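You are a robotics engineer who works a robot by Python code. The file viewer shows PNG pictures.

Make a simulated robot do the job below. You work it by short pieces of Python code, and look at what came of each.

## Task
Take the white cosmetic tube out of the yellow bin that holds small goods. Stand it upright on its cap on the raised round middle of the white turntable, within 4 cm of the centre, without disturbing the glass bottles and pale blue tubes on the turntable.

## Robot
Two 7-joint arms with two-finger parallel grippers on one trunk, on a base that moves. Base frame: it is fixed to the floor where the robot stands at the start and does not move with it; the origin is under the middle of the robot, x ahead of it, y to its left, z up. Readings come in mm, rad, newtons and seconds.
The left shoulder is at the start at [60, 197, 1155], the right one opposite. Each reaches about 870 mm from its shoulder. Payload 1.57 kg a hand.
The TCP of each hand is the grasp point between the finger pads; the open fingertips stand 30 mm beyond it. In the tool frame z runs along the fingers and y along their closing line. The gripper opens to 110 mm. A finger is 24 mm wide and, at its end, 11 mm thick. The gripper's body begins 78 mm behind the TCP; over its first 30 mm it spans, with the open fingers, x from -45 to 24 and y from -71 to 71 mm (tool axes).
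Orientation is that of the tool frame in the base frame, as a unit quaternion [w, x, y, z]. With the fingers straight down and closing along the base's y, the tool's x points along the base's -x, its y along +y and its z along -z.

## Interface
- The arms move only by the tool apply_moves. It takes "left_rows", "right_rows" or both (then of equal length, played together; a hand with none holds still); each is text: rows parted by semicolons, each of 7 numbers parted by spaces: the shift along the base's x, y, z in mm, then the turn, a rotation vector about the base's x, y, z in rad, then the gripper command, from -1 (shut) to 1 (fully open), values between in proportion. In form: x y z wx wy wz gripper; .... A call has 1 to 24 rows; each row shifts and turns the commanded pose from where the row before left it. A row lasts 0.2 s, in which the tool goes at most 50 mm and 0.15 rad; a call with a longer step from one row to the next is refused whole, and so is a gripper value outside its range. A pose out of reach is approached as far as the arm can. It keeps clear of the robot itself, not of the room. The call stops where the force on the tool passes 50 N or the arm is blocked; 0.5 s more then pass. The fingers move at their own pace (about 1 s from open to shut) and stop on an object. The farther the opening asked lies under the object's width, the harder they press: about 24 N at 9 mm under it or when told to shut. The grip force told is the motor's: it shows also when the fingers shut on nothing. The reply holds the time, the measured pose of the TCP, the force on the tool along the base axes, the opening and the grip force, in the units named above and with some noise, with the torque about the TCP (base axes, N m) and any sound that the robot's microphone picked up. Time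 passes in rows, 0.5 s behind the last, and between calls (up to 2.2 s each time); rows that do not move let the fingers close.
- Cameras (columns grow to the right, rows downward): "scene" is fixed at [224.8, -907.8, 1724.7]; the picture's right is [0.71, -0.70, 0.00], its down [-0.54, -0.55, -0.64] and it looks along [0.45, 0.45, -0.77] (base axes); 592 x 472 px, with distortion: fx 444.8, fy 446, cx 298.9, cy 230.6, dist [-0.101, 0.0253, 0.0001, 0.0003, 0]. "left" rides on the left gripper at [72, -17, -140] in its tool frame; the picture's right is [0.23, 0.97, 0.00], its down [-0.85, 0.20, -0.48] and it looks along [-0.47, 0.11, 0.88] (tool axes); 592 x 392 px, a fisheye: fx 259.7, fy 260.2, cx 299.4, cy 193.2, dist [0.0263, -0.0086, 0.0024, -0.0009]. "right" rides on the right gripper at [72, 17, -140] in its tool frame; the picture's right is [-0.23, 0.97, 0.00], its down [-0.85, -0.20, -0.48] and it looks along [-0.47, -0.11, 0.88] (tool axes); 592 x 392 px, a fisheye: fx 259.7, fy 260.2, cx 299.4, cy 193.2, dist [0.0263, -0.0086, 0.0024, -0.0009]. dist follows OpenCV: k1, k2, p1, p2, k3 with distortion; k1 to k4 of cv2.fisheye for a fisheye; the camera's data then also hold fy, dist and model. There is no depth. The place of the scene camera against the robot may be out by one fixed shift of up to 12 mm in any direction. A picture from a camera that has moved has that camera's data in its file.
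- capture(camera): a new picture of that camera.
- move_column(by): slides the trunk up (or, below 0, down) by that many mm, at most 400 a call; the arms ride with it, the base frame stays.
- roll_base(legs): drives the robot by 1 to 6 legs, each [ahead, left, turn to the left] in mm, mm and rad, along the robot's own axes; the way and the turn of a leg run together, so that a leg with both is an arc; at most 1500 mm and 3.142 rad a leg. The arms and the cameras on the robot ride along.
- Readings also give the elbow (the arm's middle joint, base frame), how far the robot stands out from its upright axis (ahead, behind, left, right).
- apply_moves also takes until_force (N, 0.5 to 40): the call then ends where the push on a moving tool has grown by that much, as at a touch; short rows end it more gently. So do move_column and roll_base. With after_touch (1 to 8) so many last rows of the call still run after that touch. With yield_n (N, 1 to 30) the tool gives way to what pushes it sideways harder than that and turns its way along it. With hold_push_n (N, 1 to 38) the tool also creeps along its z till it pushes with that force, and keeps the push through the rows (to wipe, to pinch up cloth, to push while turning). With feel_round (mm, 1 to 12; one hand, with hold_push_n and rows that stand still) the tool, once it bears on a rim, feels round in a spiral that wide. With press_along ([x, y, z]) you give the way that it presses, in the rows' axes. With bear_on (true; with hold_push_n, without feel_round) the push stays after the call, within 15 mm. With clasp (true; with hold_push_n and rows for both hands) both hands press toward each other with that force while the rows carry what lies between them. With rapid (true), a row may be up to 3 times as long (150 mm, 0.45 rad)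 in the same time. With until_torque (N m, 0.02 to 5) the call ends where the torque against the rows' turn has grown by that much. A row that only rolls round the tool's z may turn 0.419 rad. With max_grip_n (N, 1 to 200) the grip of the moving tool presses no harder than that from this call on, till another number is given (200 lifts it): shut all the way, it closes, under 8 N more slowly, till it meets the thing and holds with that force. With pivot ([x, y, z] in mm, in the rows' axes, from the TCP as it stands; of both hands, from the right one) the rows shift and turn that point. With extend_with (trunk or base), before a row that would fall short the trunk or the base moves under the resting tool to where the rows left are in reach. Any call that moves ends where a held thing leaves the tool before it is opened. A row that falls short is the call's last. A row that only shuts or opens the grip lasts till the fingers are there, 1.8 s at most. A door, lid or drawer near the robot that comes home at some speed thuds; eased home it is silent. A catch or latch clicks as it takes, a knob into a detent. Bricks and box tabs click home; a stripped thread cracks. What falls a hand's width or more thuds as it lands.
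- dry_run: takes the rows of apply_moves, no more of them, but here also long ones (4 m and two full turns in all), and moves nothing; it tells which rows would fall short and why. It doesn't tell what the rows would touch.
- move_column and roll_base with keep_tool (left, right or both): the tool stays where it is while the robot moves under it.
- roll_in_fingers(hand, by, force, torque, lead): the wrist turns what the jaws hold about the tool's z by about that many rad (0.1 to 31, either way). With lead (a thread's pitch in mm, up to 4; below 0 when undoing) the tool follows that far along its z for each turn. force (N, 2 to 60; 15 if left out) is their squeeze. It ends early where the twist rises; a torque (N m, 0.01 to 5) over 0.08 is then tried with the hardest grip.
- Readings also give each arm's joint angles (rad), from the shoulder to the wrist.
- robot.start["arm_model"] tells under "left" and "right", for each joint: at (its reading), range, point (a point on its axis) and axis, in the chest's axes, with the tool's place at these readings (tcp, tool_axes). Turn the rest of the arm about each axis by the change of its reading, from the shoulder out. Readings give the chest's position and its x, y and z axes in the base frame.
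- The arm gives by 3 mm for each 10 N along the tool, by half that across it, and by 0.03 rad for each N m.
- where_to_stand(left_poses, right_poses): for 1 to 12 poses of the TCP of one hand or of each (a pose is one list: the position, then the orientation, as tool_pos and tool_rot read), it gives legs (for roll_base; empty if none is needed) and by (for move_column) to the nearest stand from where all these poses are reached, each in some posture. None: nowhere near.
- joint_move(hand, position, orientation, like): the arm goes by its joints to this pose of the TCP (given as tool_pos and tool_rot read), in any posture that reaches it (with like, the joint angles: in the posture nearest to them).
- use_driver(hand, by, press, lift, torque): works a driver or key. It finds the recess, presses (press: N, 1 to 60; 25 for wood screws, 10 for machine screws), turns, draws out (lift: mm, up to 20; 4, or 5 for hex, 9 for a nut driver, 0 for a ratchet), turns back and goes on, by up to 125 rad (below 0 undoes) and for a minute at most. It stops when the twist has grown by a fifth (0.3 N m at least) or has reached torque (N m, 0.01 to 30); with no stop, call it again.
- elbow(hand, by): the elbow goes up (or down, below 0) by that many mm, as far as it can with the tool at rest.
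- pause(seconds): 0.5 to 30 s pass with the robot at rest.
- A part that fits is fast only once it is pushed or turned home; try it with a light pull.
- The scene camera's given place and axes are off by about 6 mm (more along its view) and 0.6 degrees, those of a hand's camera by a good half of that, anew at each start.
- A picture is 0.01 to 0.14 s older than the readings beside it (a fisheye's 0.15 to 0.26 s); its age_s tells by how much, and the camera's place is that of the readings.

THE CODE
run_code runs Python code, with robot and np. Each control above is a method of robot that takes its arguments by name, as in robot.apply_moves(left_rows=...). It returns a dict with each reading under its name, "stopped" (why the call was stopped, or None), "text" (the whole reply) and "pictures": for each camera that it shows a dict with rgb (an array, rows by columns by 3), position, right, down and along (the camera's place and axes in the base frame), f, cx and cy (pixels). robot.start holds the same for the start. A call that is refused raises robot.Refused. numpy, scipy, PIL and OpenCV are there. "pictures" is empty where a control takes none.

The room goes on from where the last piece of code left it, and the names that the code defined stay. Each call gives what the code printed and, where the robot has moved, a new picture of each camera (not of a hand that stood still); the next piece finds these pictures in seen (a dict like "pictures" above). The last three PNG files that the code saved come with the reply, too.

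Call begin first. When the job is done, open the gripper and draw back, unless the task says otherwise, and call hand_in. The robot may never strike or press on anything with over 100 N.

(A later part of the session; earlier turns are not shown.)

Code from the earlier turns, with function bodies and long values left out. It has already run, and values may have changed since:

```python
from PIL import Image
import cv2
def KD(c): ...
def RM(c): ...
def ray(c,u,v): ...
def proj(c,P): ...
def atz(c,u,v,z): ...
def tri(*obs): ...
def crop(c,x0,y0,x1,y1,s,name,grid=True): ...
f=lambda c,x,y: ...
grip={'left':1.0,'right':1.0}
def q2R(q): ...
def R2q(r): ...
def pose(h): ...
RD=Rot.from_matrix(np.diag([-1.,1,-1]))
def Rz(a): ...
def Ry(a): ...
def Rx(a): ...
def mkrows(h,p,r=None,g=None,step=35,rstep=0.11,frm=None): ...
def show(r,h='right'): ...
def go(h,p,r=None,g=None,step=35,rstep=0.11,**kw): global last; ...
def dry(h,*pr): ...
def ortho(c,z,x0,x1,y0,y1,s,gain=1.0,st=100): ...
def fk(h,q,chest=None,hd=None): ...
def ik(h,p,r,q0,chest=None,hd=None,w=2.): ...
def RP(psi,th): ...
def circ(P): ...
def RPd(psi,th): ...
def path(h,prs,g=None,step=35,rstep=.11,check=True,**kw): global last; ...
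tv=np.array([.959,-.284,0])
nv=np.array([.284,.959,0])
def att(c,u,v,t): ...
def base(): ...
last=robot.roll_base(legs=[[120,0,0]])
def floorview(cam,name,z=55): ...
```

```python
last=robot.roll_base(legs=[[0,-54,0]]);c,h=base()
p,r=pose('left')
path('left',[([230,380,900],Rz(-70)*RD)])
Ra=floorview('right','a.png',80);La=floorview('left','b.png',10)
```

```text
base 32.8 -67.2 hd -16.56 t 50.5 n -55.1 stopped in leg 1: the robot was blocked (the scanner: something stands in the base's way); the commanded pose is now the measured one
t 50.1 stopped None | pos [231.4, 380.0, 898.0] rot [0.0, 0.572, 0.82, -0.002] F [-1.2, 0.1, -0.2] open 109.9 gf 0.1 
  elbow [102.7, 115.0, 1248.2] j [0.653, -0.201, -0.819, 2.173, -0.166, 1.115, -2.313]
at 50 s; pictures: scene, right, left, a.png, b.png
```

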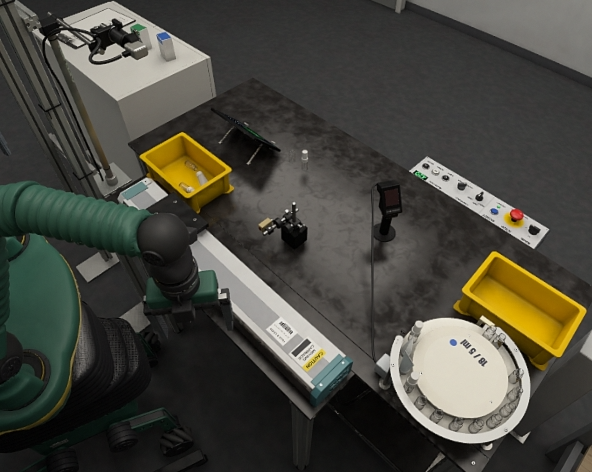

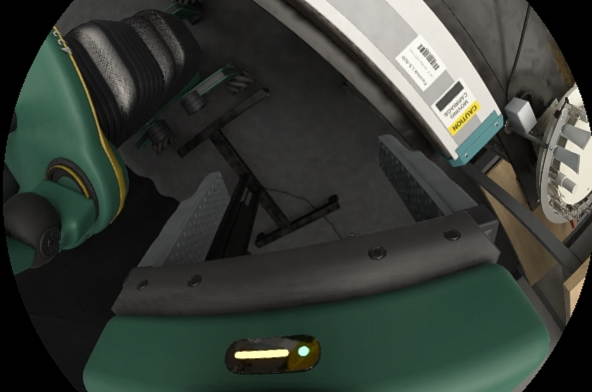

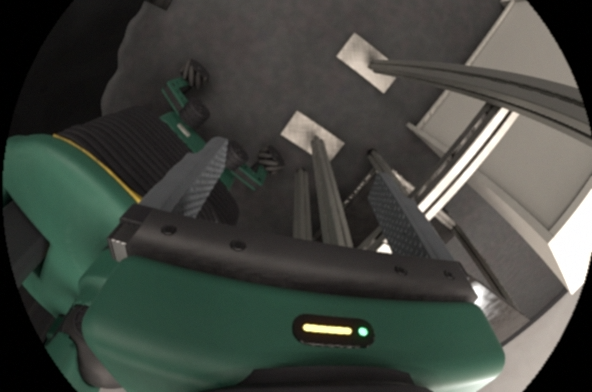

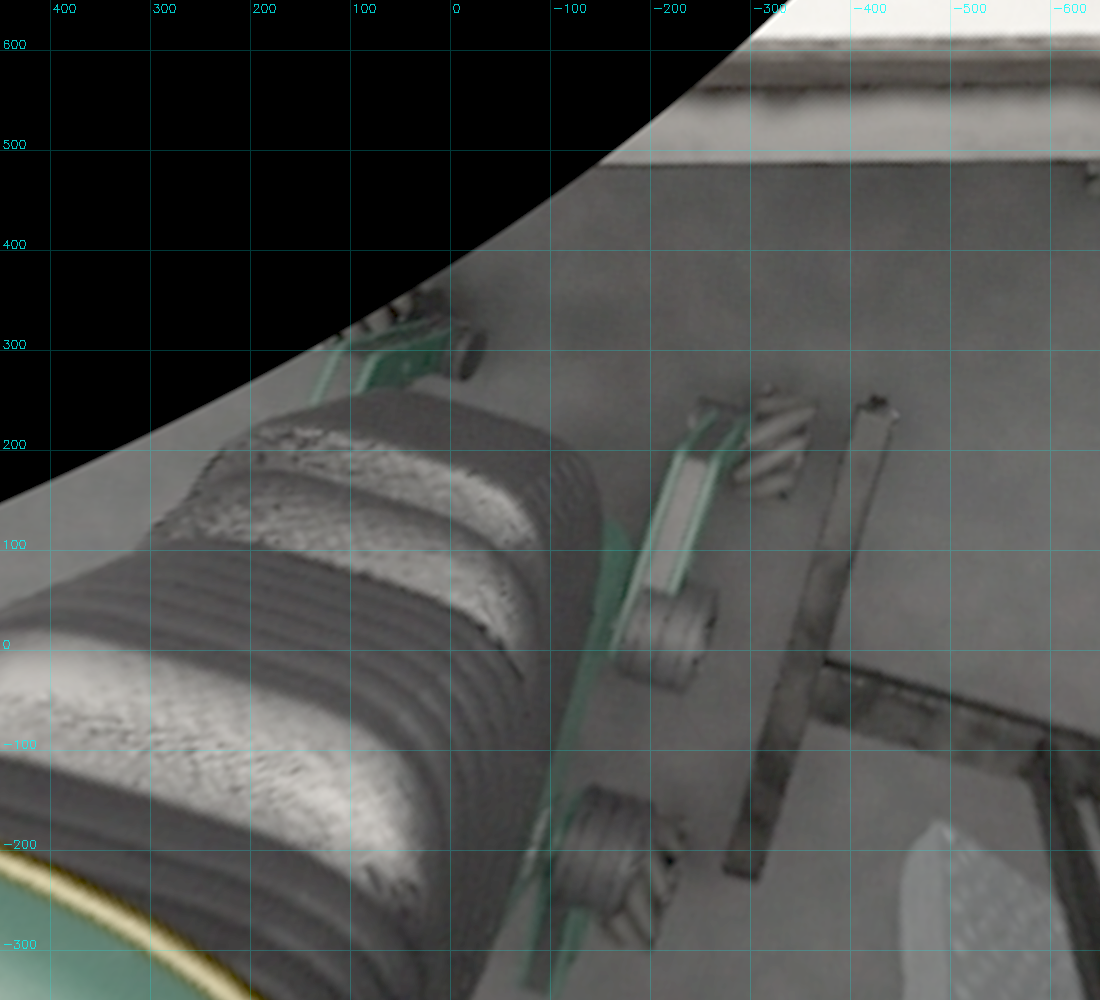

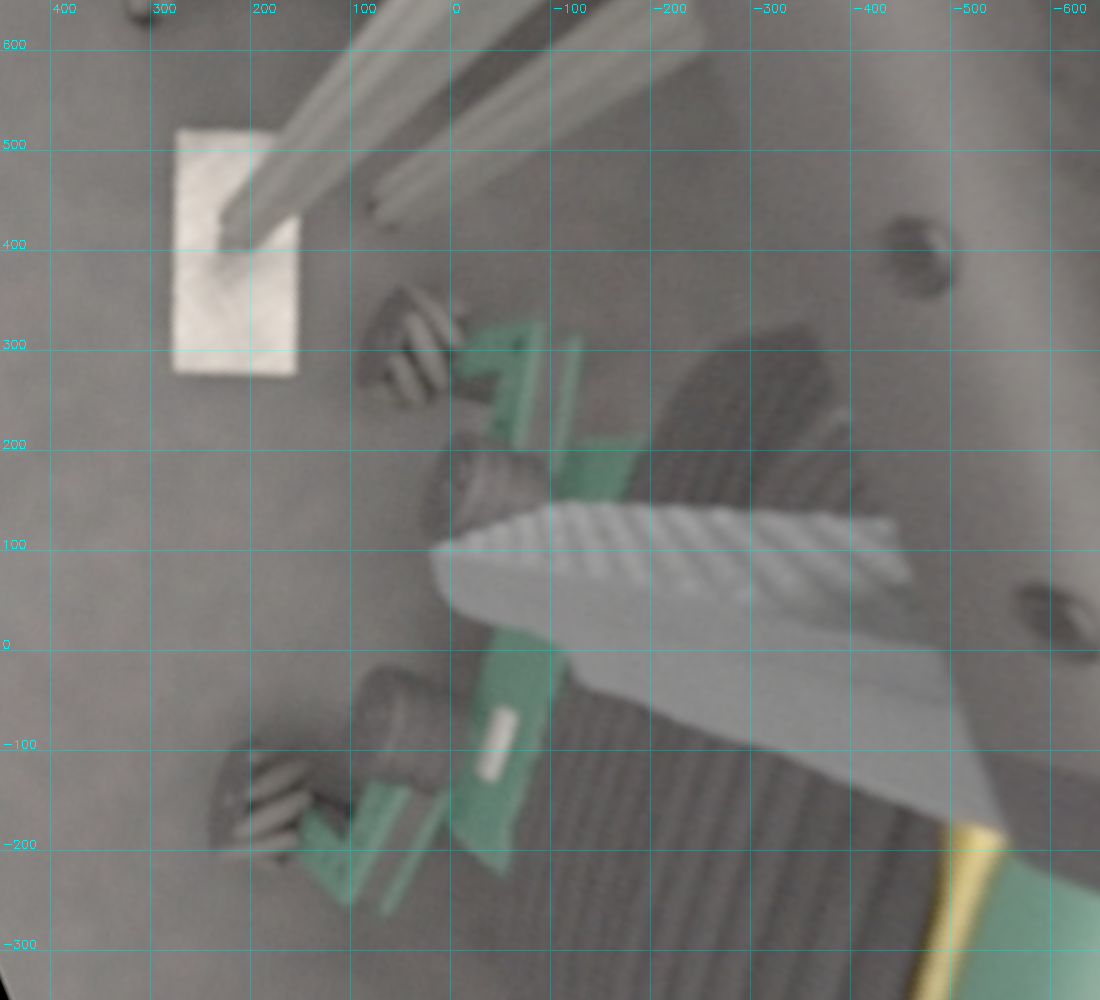

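```python
last=robot.roll_base(legs=[[0,32,0],[-100,0,0]]);c,h=base()
print(last['right_elbow'],last['left_tool_pos'])
sh=fk('left',last['left_joint angles'])[0][1];p,r=pose('left');print(sh,np.degrees(np.arctan2(*(p-sh)[[1,0]])),np.linalg.norm((p-sh)[:2]),np.linalg.norm(np.array([415,225])-sh[:2]))
```

```text
base -48.4 -4.2 hd -17.13 t -45.2 n -17.8 None
[89.8, -192.6, 1215.9] [150.2, 443.1, 896.2]
[ 65.50415829 170.47441139 938.84166883] 72.74169166891912 285.47871578329074 353.72359715571395
at 52 s; pictures: scene, right, left
```

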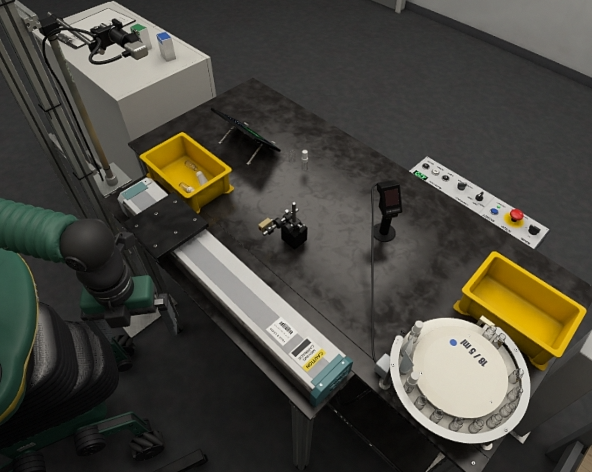

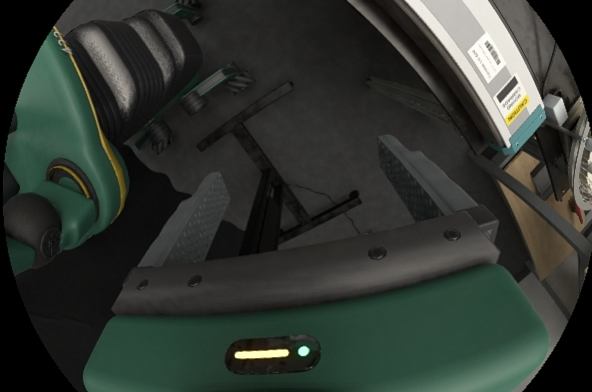

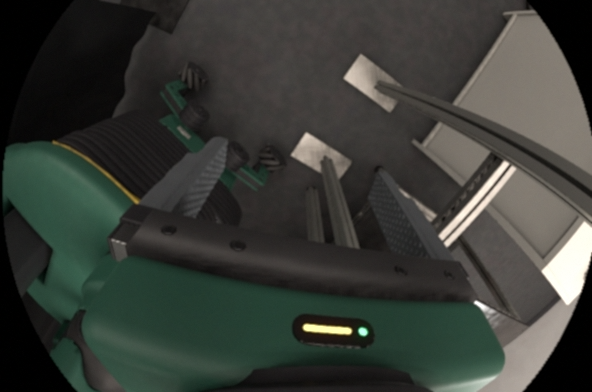

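```python
def arc(sh,rad,angs,z): return [([sh[0]+rad*np.cos(np.radians(a)),sh[1]+rad*np.sin(np.radians(a)),z],Rz(a)*RD) for a in angs]
path('left',[(None,Rz(0)*RD),(None,Rz(70)*RD)])
path('left',arc(sh,250,(70,55,40,25,10,-5,-20,-30),900))
```

```text
t 57.4 stopped None | pos [148.8, 438.9, 898.1] rot [-0.004, -0.576, 0.818, 0.002] F [-0.6, 0.2, 0.2] open 109.9 gf 0.0 
  elbow [37.6, 166.6, 1249.4] j [0.962, -0.159, -0.55, 2.175, -0.099, 1.107, 0.063]
t 63.1 stopped None | pos [282.2, 47.2, 901.1] rot [0.001, 0.26, 0.966, -0.001] F [0.2, 0.1, -0.7] open 109.9 gf 0.1 
  elbow [15.6, 172.2, 1246.4] j [-0.002, -0.272, 0.168, 2.288, 0.052, 1.119, -0.089]
at 63 s; pictures: scene, right, left
```

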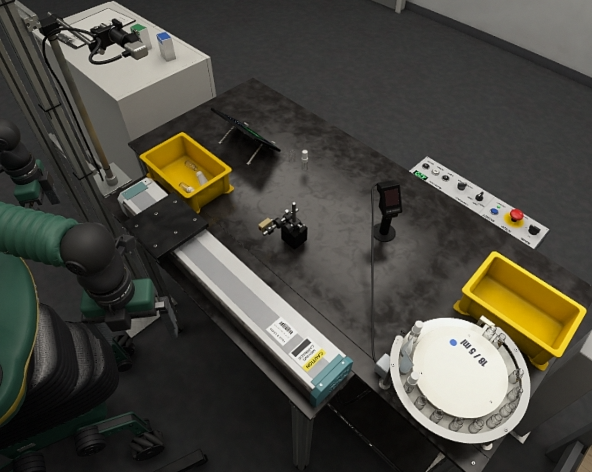

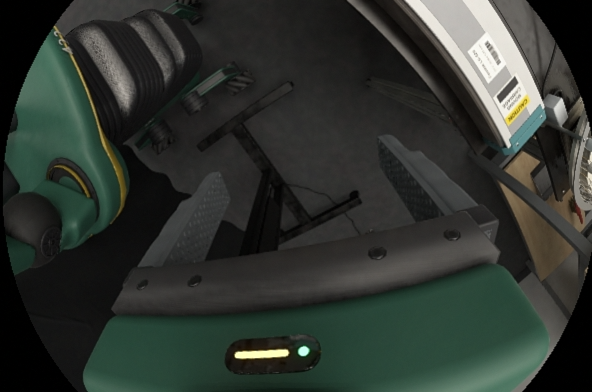

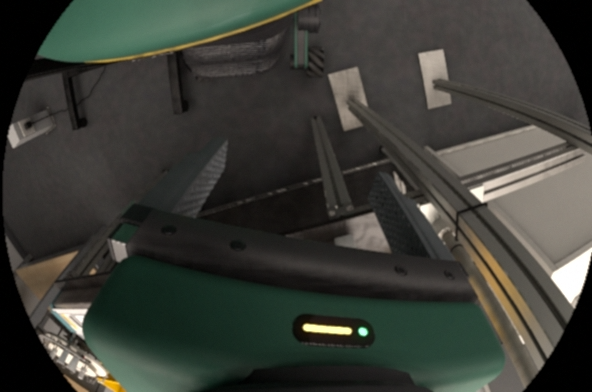

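```python
last=robot.roll_base(legs=[[100,0,0]]);c,h=base()
ok=path('left',[([520,-40,905],Rz(-15)*Ry(-30)*RD),([620,-50,905],Rz(10)*Ry(-30)*RD)])
print(fk('left',last['left_joint angles'])[0].round())
```

```text
base 43.3 -37.4 hd -17.02 t 52.1 n -23.6 None
t 67.4 stopped None | pos [619.0, -50.7, 904.5] rot [0.26, -0.084, 0.962, 0.022] F [-0.6, -0.5, 0.1] open 109.9 gf 0.0 
  elbow [262.4, 94.4, 1232.7] j [0.019, 0.253, 0.319, 1.826, -0.637, 0.768, 1.145]
[[ 159.  137.  839.]
 [ 159.  137.  939.]
 [ 181.  130. 1029.]
 [ 262.   95. 1231.]
 [ 348.   37. 1216.]
 [ 498.  -72. 1116.]
 [ 532.  -66. 1055.]
 [ 618.  -51.  906.]]
at 67 s; pictures: scene, right, left
```

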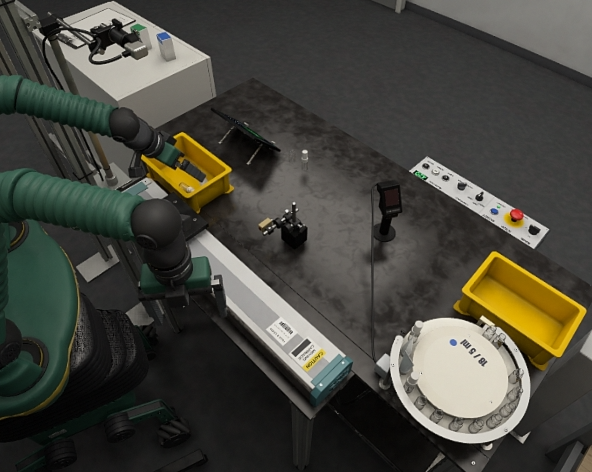

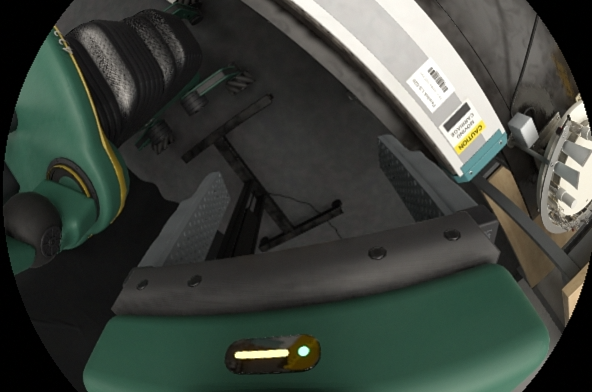

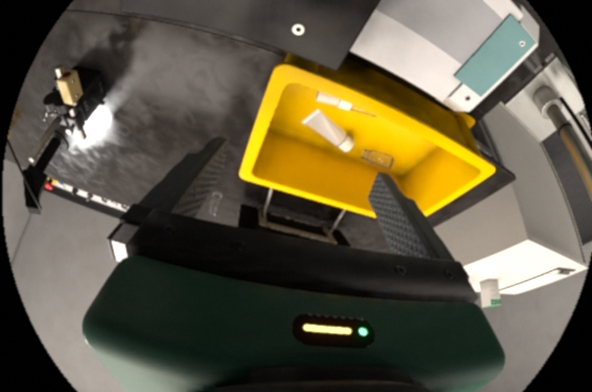

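```python
La=robot.capture(camera='left')['pictures']['left']
ok=path('left',[([670,-10,890],Rz(40)*Ry(-22)*RD),([705,45,880],Rz(68)*Ry(-10)*RD)])
print(fk('left',last['left_joint angles'])[0].round())
Lb=robot.capture(camera='left')['pictures']['left']
crop(La,230,50,510,230,5,'a.png');crop(Lb,170,30,430,240,5,'b.png')
```

```text
t 70.0 stopped None | pos [705.2, 44.6, 879.2] rot [0.069, -0.558, 0.826, 0.048] F [-0.5, -0.3, 0.2] open 109.9 gf 0.0 
  elbow [390.0, 96.1, 1145.8] j [0.136, 0.74, 0.157, 1.026, -0.281, 1.368, 1.517]
[[ 158.  137.  840.]
 [ 158.  137.  940.]
 [ 220.  127. 1009.]
 [ 389.   94. 1145.]
 [ 490.   67. 1161.]
 [ 687.    7. 1122.]
 [ 692.   18. 1053.]
 [ 703.   45.  882.]]
at 70 s; pictures: scene, left, a.png, b.png
```

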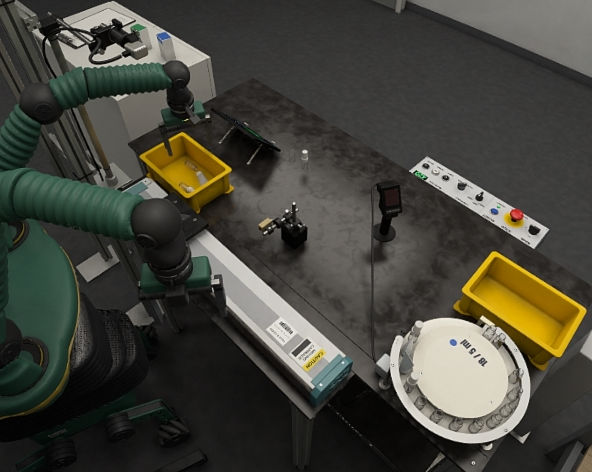

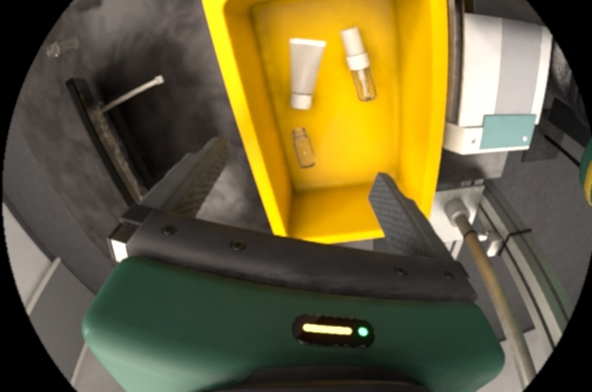

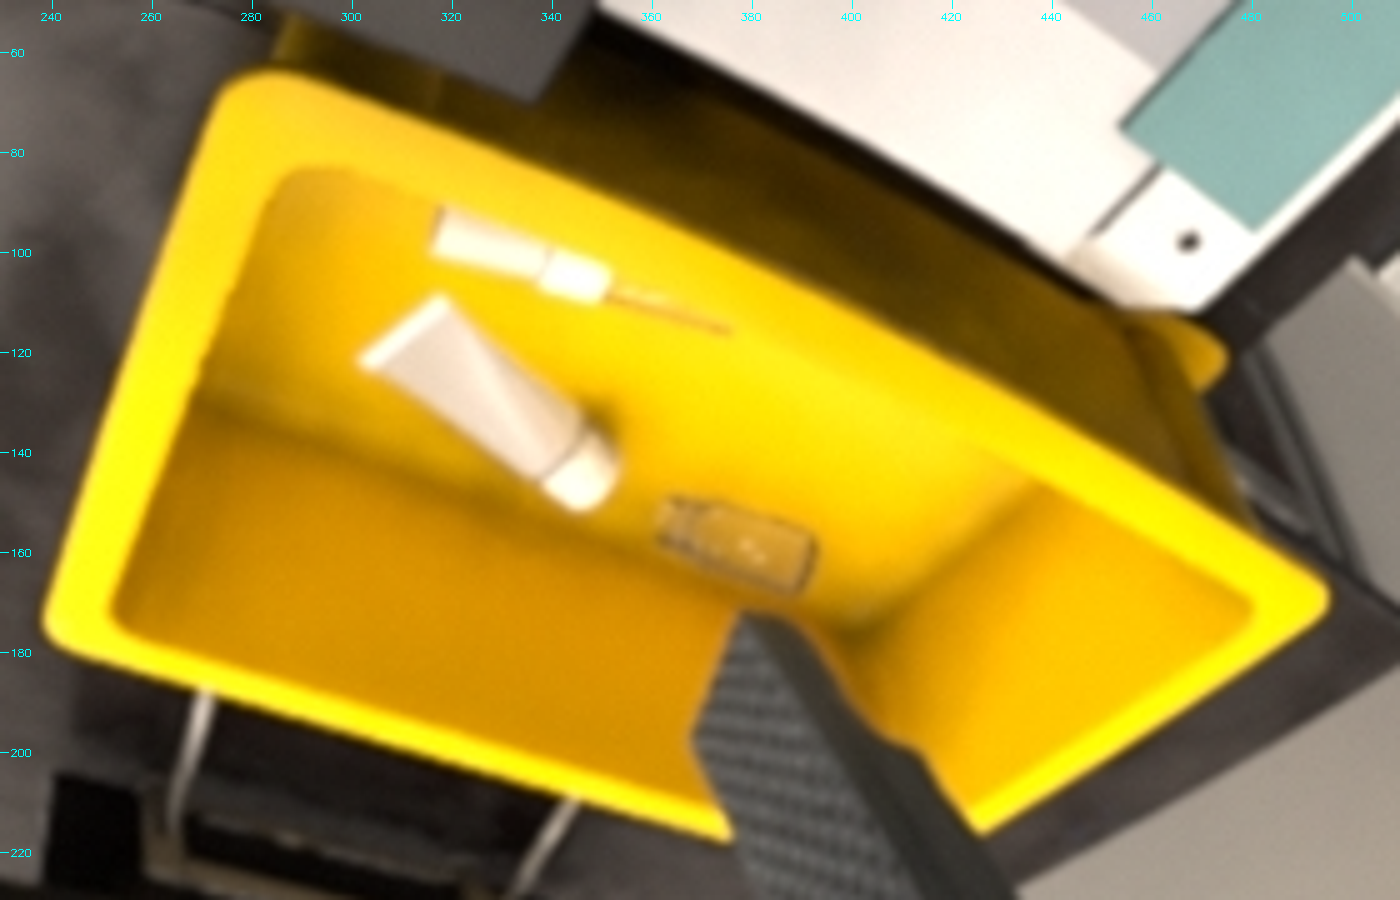

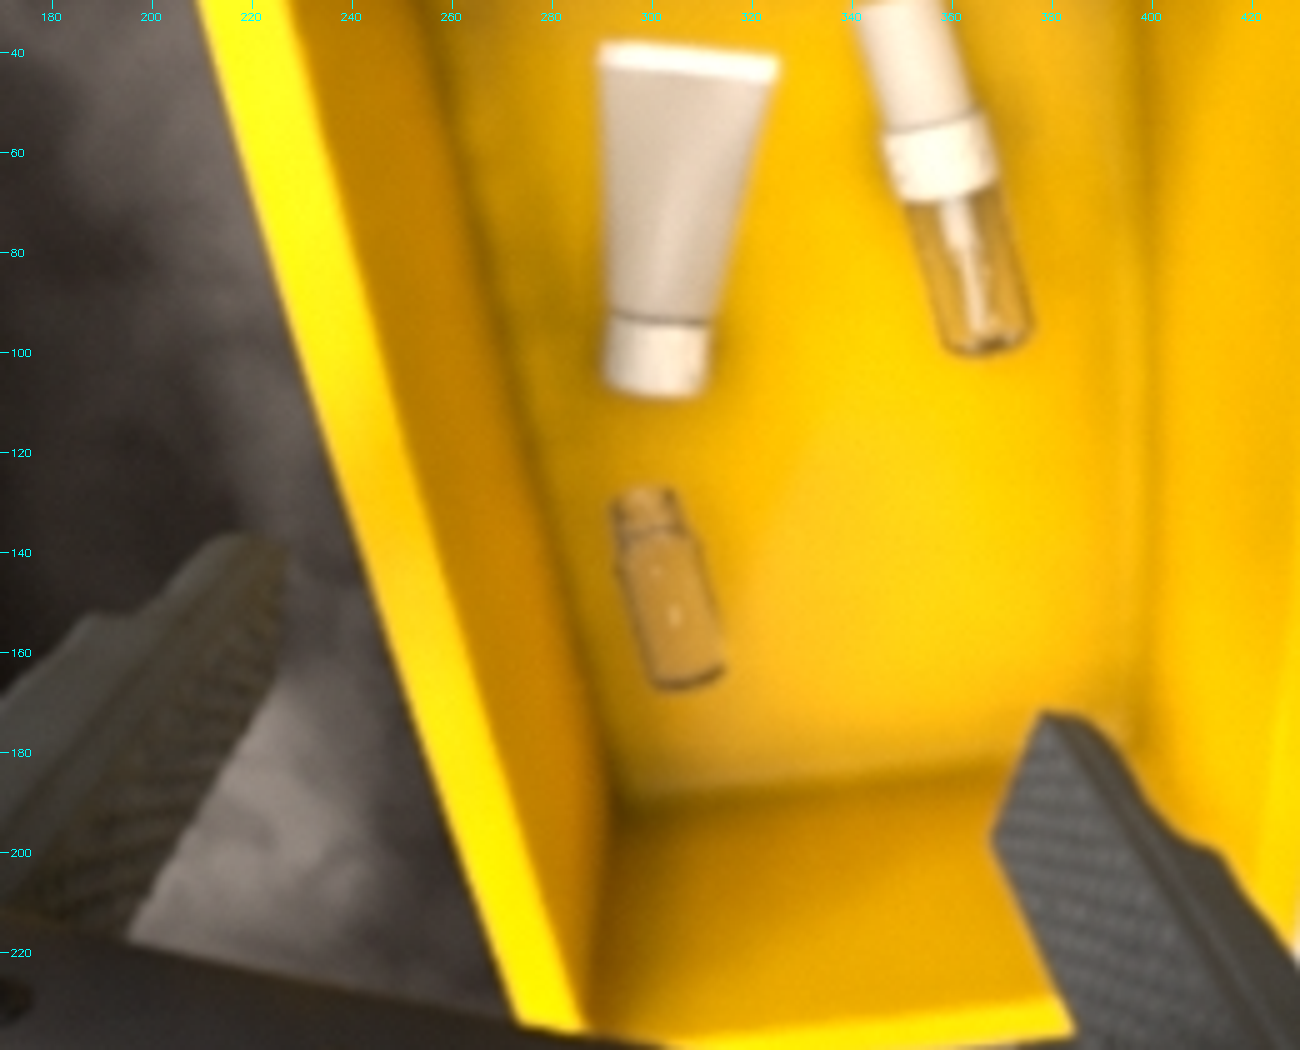

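```python
print(La['position'],Lb['position'])
print('crimp +x',tri((La,301.3,121.5),(Lb,289.3,38.2)))
print('crimp -x',tri((La,318,108),(Lb,325.3,41)))
print('cap mid',tri((La,346,143.5),(Lb,301,101)))
print('spray collar',tri((La,344.7,104.8),(Lb,358,61.5)))
print('vial',tri((La,378,159),(Lb,303,148.5)))
print('floor corner',tri((La,401,176.5),(Lb,291.5,191)))
print('screw',tri((La,467.3,97.7),(Lb,466,128)))
for z in (738,): Image.fromarray(ortho(Lb,748,590,790,-90,200,.25,1,st=20)).save('a.png')
Image.fromarray(ortho(La,822,560,800,-120,220,.3,1,st=20)).save('b.png')
Image.fromarray(ortho(Lb,822,560,800,-120,220,.3,1,st=20)).save('c.png')
```

```text
[491.1 -91.  988.8] [ 686.2  -48.1 1004.1]
crimp +x (array([708.3, -33.1, 746.1]), [0.6, 0.6])
crimp -x (array([675.4, -25.3, 750.3]), [0.0, 0.0])
cap mid (array([706.4,  29.1, 756.9]), [0.0, 0.0])
spray collar (array([648.7,  -4.6, 761.5]), [0.1, 0.1])
vial (array([712.6,  83.5, 754.7]), [0.3, 0.3])
floor corner (array([736.9, 146.6, 745.1]), [0.6, 0.6])
screw (array([552.2,  57.4, 805.7]), [7.3, 7.3])
at 70 s; pictures: a.png, b.png, c.png
```

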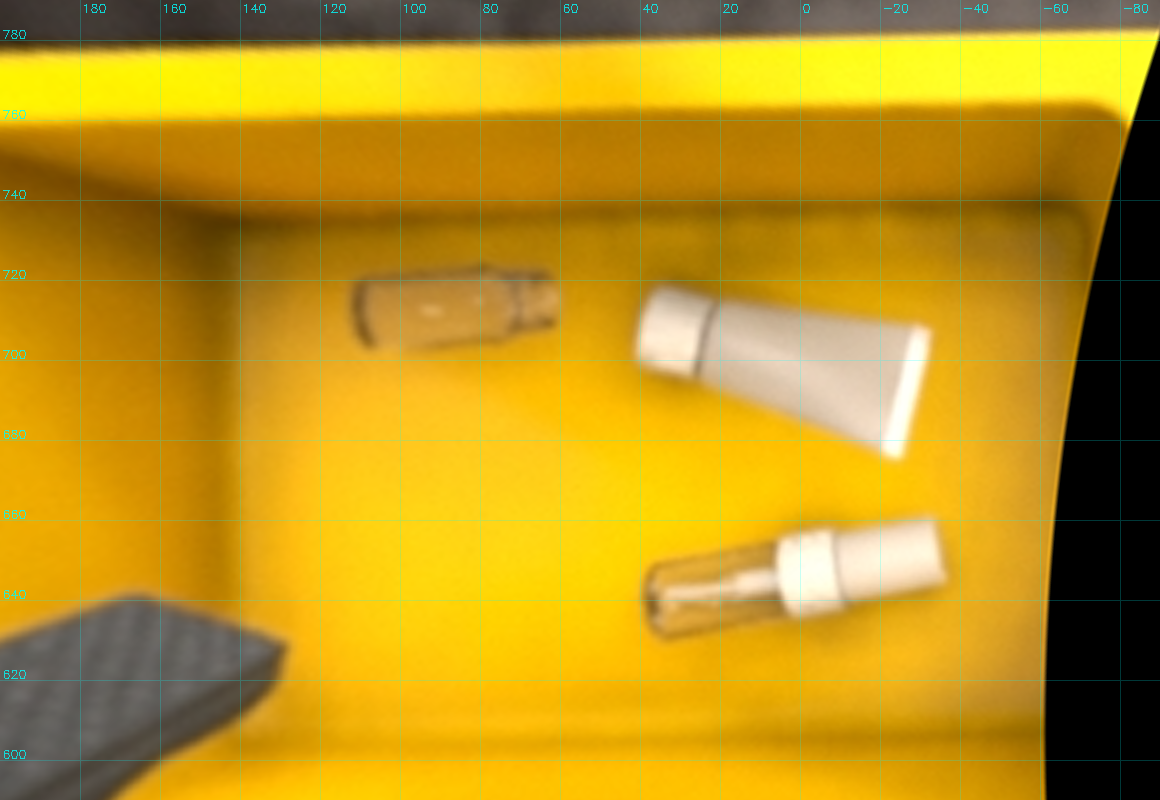

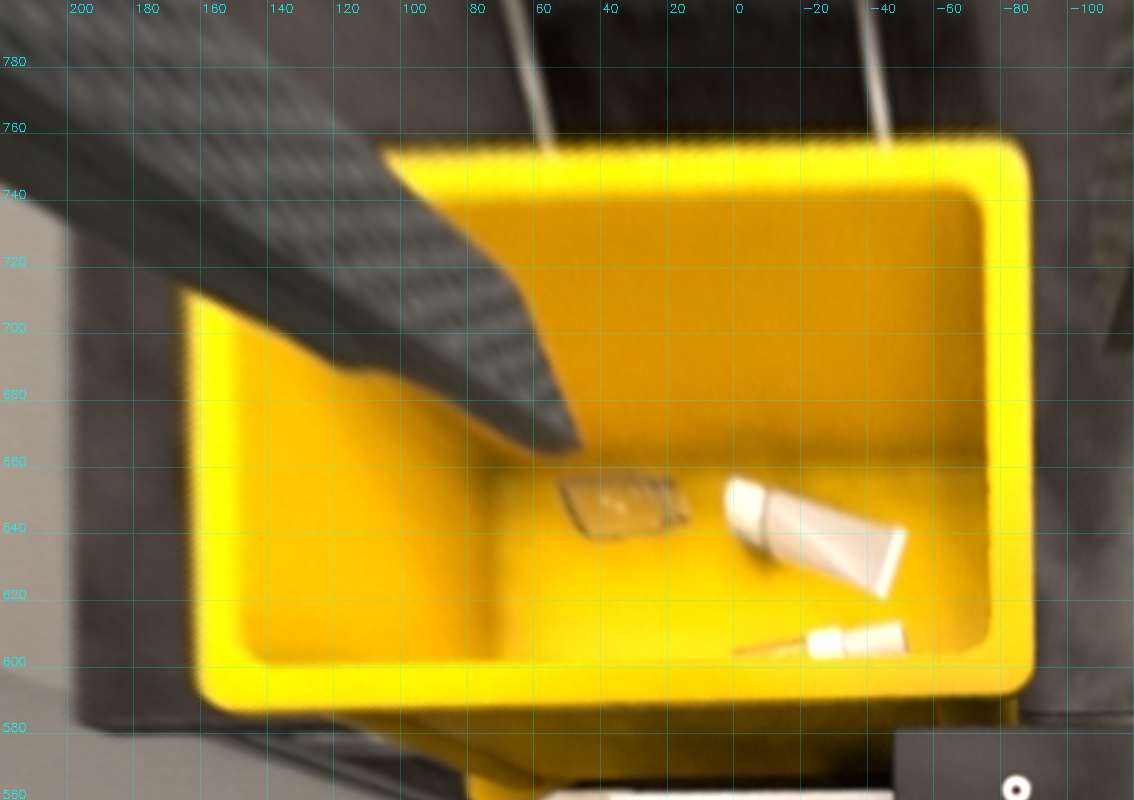

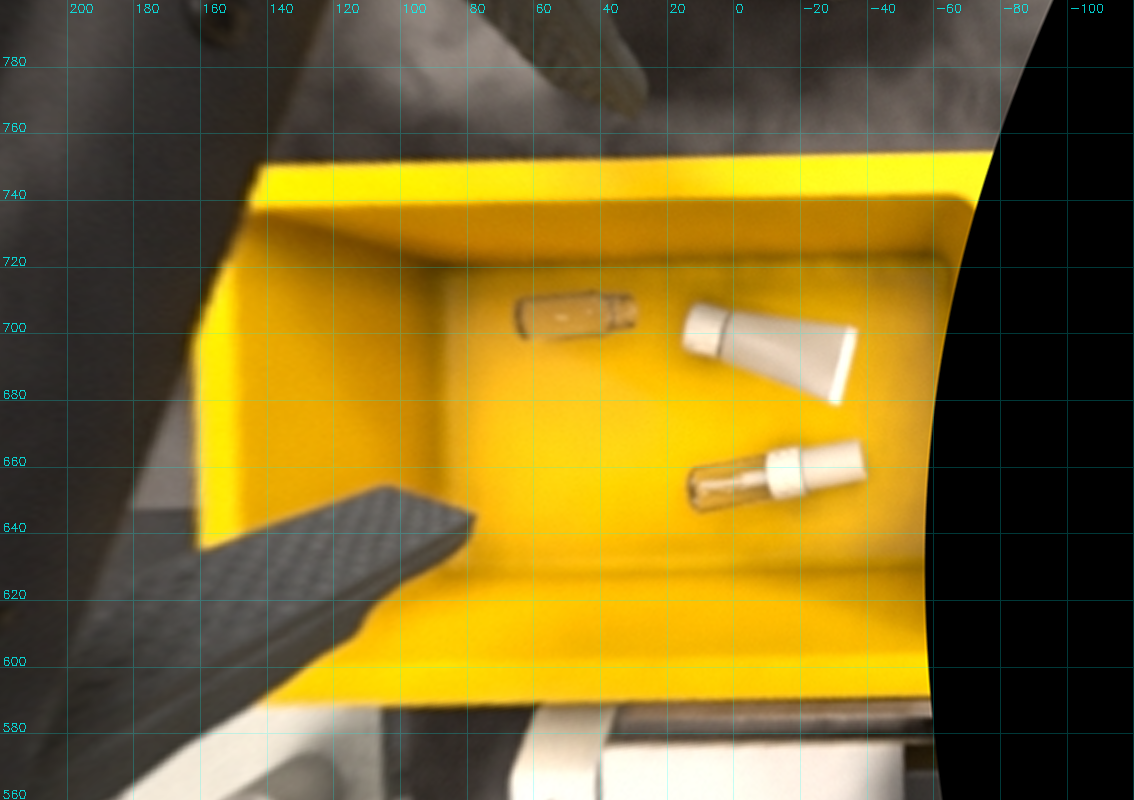

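```python
def gop(mm): return 2*mm/110-1
rg=Rz(76)*Ry(-27)*RD
pg=np.array([699.3,-0.8,779.1])
ok=path('left',[(pg+[0,0,80],rg)],g=gop(40))
last=robot.pause(seconds=0.6);show(last,'left')
Lc=robot.capture(camera='left')['pictures']['left']
def overlay(c,pts,box,s,name):
    crop(c,*box,s,name);a=np.array(Image.open(name))
    for P,col in pts:
        for u,v in proj(c,P): cv2.circle(a,(int((u-box[0]+.5)*s),int((v-box[1]+.5)*s)),3,col,-1)
    Image.fromarray(a).save(name)
def tips(h):
    p,r=pose(h);w=last[h+'_opening']/2
    return p+r.apply([[x,y,30] for x in (-12,12) for y in (-w,w)])
tube=[[708.3,-33.1,747],[675.4,-25.3,749],[706.4,29.1,757]]
overlay(Lc,[(tips('left'),(255,0,0)),(tube,(0,0,255))],(200,0,420,230),5,'a.png')
```

```text
t 71.4 stopped None | pos [699.2, 1.6, 858.3] rot [0.187, -0.598, 0.766, 0.144] F [0.0, -0.5, -0.2] open 40.4 gf 0.0 
  elbow [392.0, 26.6, 1116.9] j [-0.141, 0.852, 0.01, 0.956, -0.476, 1.445, 1.861]
t 72.0 stopped None | pos [699.3, 1.5, 858.3] rot [0.186, -0.598, 0.766, 0.144] F [0.8, 0.3, 0.7] open 40.4 gf 0.2 
  elbow [392.0, 26.6, 1116.9] j [-0.141, 0.852, 0.01, 0.958, -0.476, 1.445, 1.859]
at 72 s; pictures: scene, left, a.png
```

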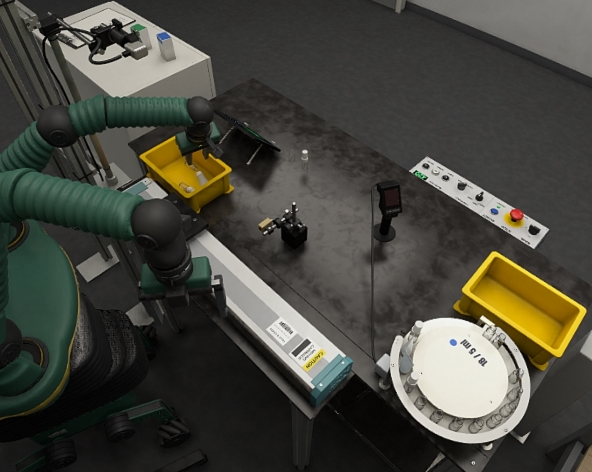

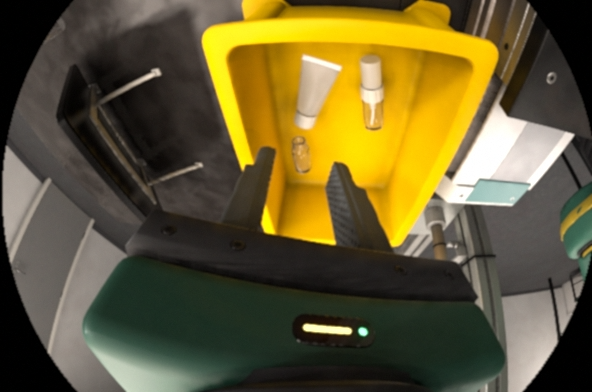

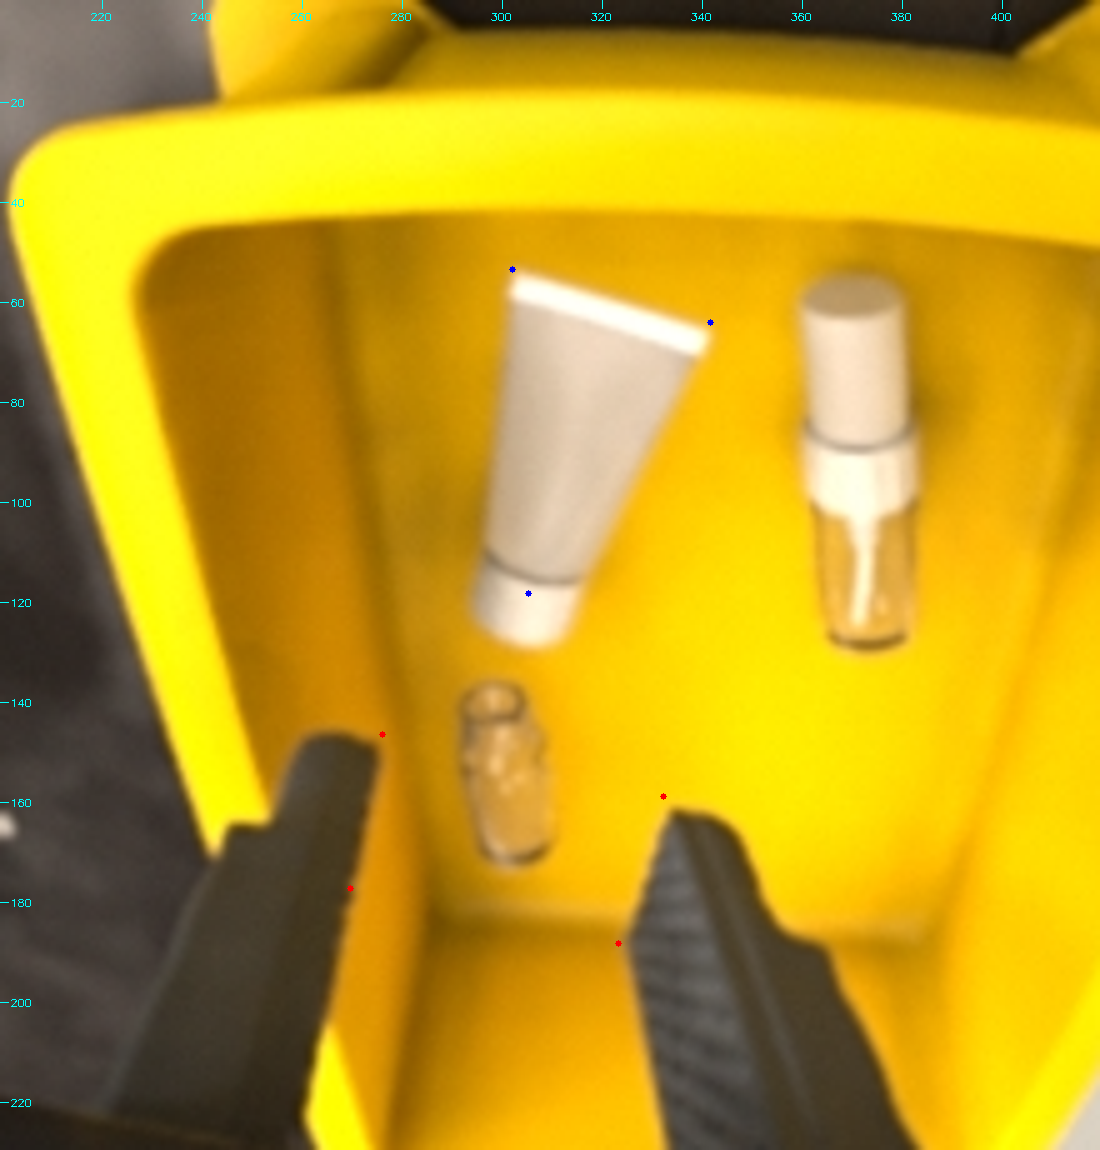

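```python
ok=path('left',[(pg+[0,0,22],rg)],step=10,until_force=4)
Ld=robot.capture(camera='left')['pictures']['left']
overlay(Ld,[(tips('left'),(255,0,0)),(tips('left')-[0,0,22],(0,160,0)),(tube,(0,0,255))],(200,20,420,230),5,'a.png')
```

```text
t 74.7 stopped None | pos [699.9, -2.4, 803.8] rot [0.186, -0.598, 0.766, 0.144] F [0.4, 0.5, -0.4] open 40.4 gf 0.0 
  elbow [400.1, 23.4, 1104.6] j [-0.131, 0.909, 0.042, 1.037, -0.513, 1.333, 1.939]
at 75 s; pictures: scene, left, a.png
```

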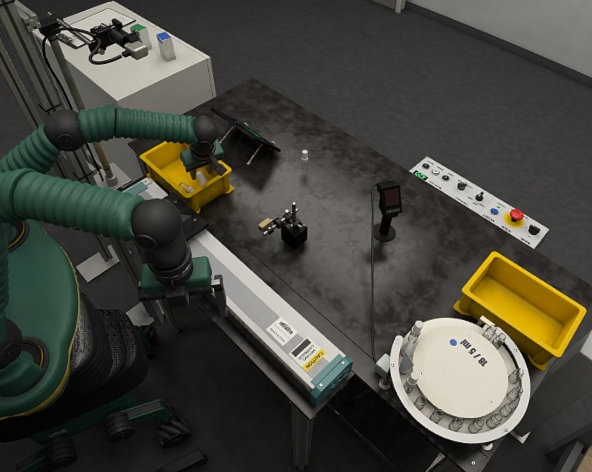

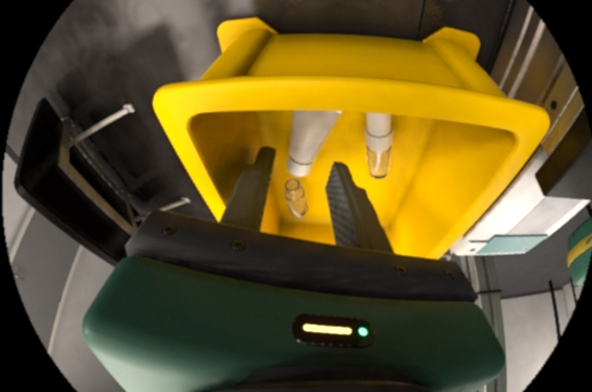

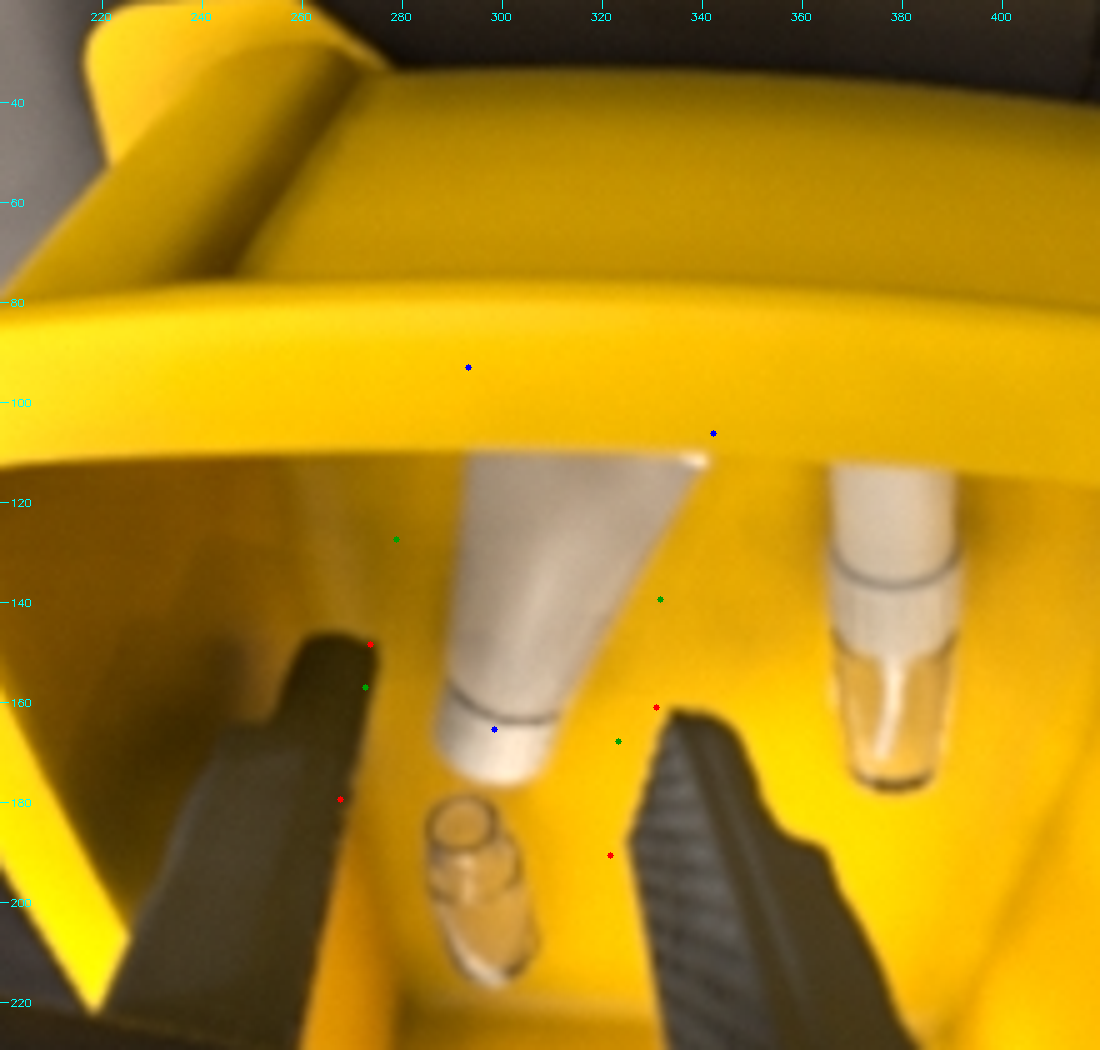

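```python
def rel(h,rows,**kw):
    global last
    t=';'.join(' '.join('%.4f'%v for v in (list(r)+[0,0,0])[:6]+[grip[h]]) for r in rows)
    last=robot.apply_moves(**{h+'_rows':t},**kw);show(last,h);return last
rel('left',[[0,0,-4]]*4+[[0,0,-1.5]]*10,until_force=2.5)
print(last['text'])
Le=robot.capture(camera='left')['pictures']['left']
overlay(Le,[(tips('left'),(255,0,0)),(tube,(0,0,255))],(220,100,420,250),6,'a.png')
```

```text
t 77.9 stopped stopped in row 13 (left hand): the force on the tool changed by as much as was asked; the commanded pose now lies on the row's line, as far along as the tool got | pos [699.6, -2.5, 777.3] rot [0.186, -0.598, 0.766, 0.144] F [0.6, 0.4, 1.8] open 40.4 gf 0.0 
  elbow [402.6, 21.5, 1095.5] j [-0.134, 0.941, 0.031, 1.065, -0.513, 1.278, 1.965]
clock: 77.9
left_tool_pos: [699.6, -2.5, 777.3]
left_tool_rot: [0.186, -0.598, 0.766, 0.144]
left_force: [0.6, 0.4, 1.8]
left_torque: [0.04, 0.02, 0.0]
left_opening: 40.4
left_gripper_force: 0.0
left_joint angles: [-0.134, 0.941, 0.031, 1.065, -0.513, 1.278, 1.965]
left_elbow: [402.6, 21.5, 1095.5]
right_tool_pos: [367.0, -471.4, 985.8]
right_tool_rot: [0.0, 0.888, 0.461, 0.0]
right_force: [-0.3, -0.1, 0.5]
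right_torque: [0.02, -0.02, 0.0]
right_opening: 109.8
right_gripper_force: 0.1
right_joint angles: [-0.707, 0.422, -1.379, 1.564, 0.417, 1.496, 1.203]
right_elbow: [180.5, -221.7, 1217.5]
left joints allow a turn about the tool's z of: [5.236, -1.222]
trunk travel left (down, up): [-434.0, 556.0]
robot x, y, heading: [43.1, -37.3, -0.297]
stands out: [678.0, 323.0, 307.0, 375.0]
chest position: [44.3, -35.1, 938.4]
chest axes: [[0.9564, -0.2919, -0.0024], [0.2919, 0.9564, 0.0005], [0.0022, -0.0011, 1.0]]
stops so far: 1
stopped in row 13 (left hand): the force on the tool changed by as much as was asked; the commanded pose now lies on the row's line, as far along as the tool got
at 78 s; pictures: scene, left, a.png
```

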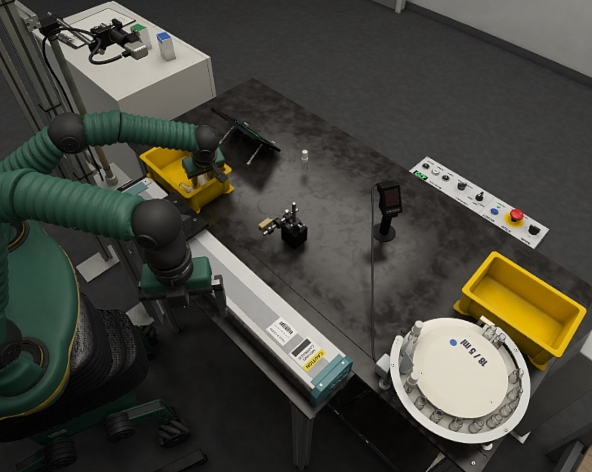

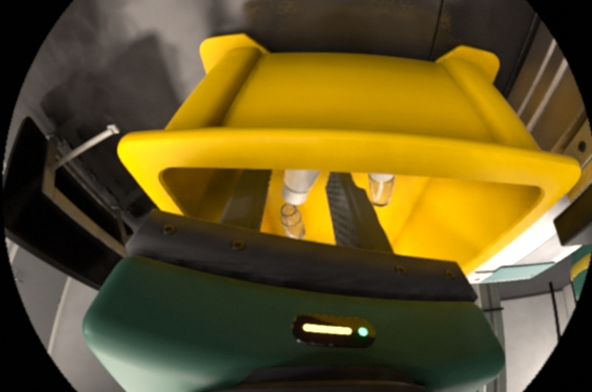

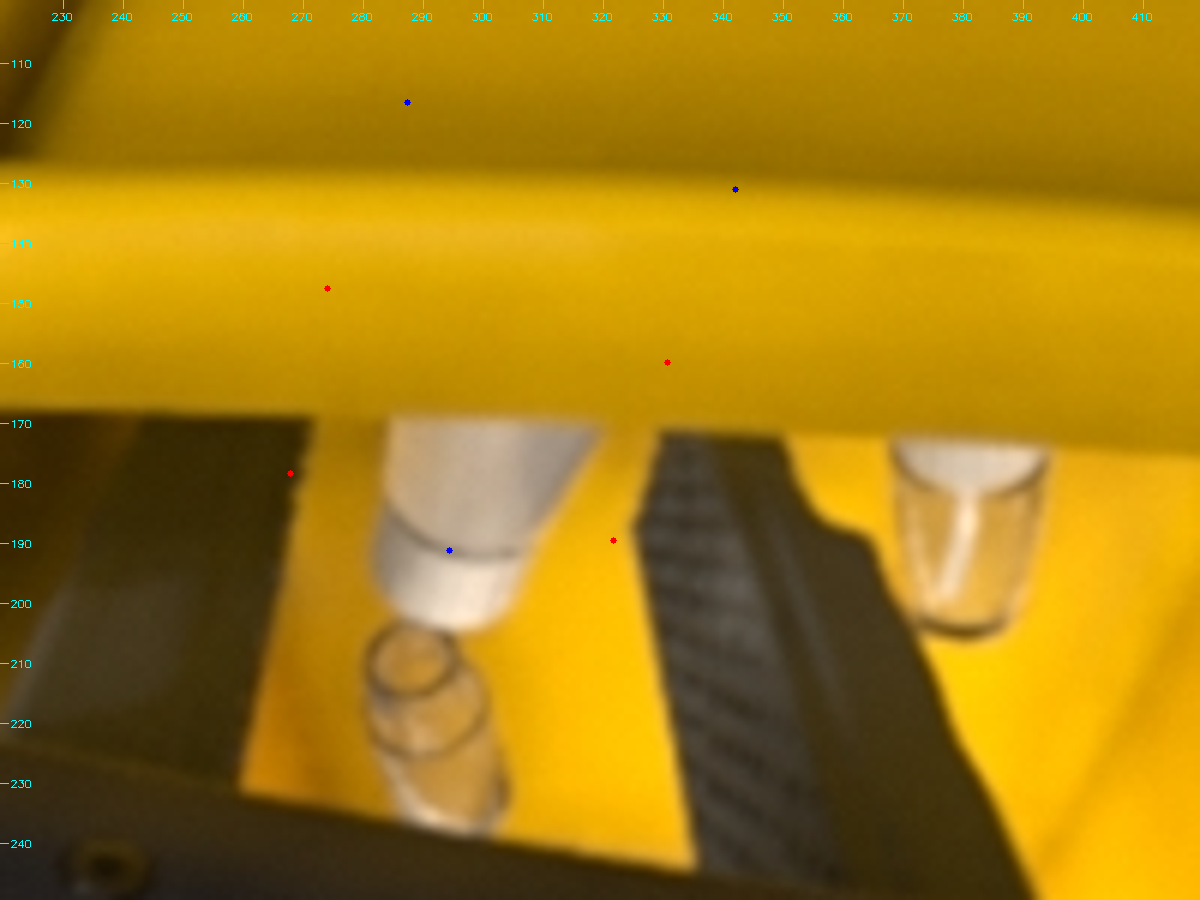

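```python
rel('left',[[0,0,0.8],[0,0,0]])
grip['left']=-1
rel('left',[[0,0,0]]*5,max_grip_n=10)
Lf=robot.capture(camera='left')['pictures']['left']
crop(Lf,220,100,420,250,6,'a.png')
```

```text
t 78.4 stopped None | pos [699.7, -2.4, 777.6] rot [0.186, -0.598, 0.766, 0.144] F [0.2, -0.2, 0.8] open 40.4 gf 0.0 
  elbow [402.6, 21.5, 1095.5] j [-0.134, 0.941, 0.031, 1.065, -0.513, 1.278, 1.963]
t 81.3 stopped None | pos [698.2, -2.1, 777.5] rot [0.185, -0.598, 0.766, 0.145] F [1.1, -0.2, -0.2] open 25.4 gf 8.9 
  elbow [402.6, 21.5, 1095.5] j [-0.134, 0.942, 0.031, 1.059, -0.511, 1.285, 1.96]
at 81 s; pictures: scene, left, a.png
```

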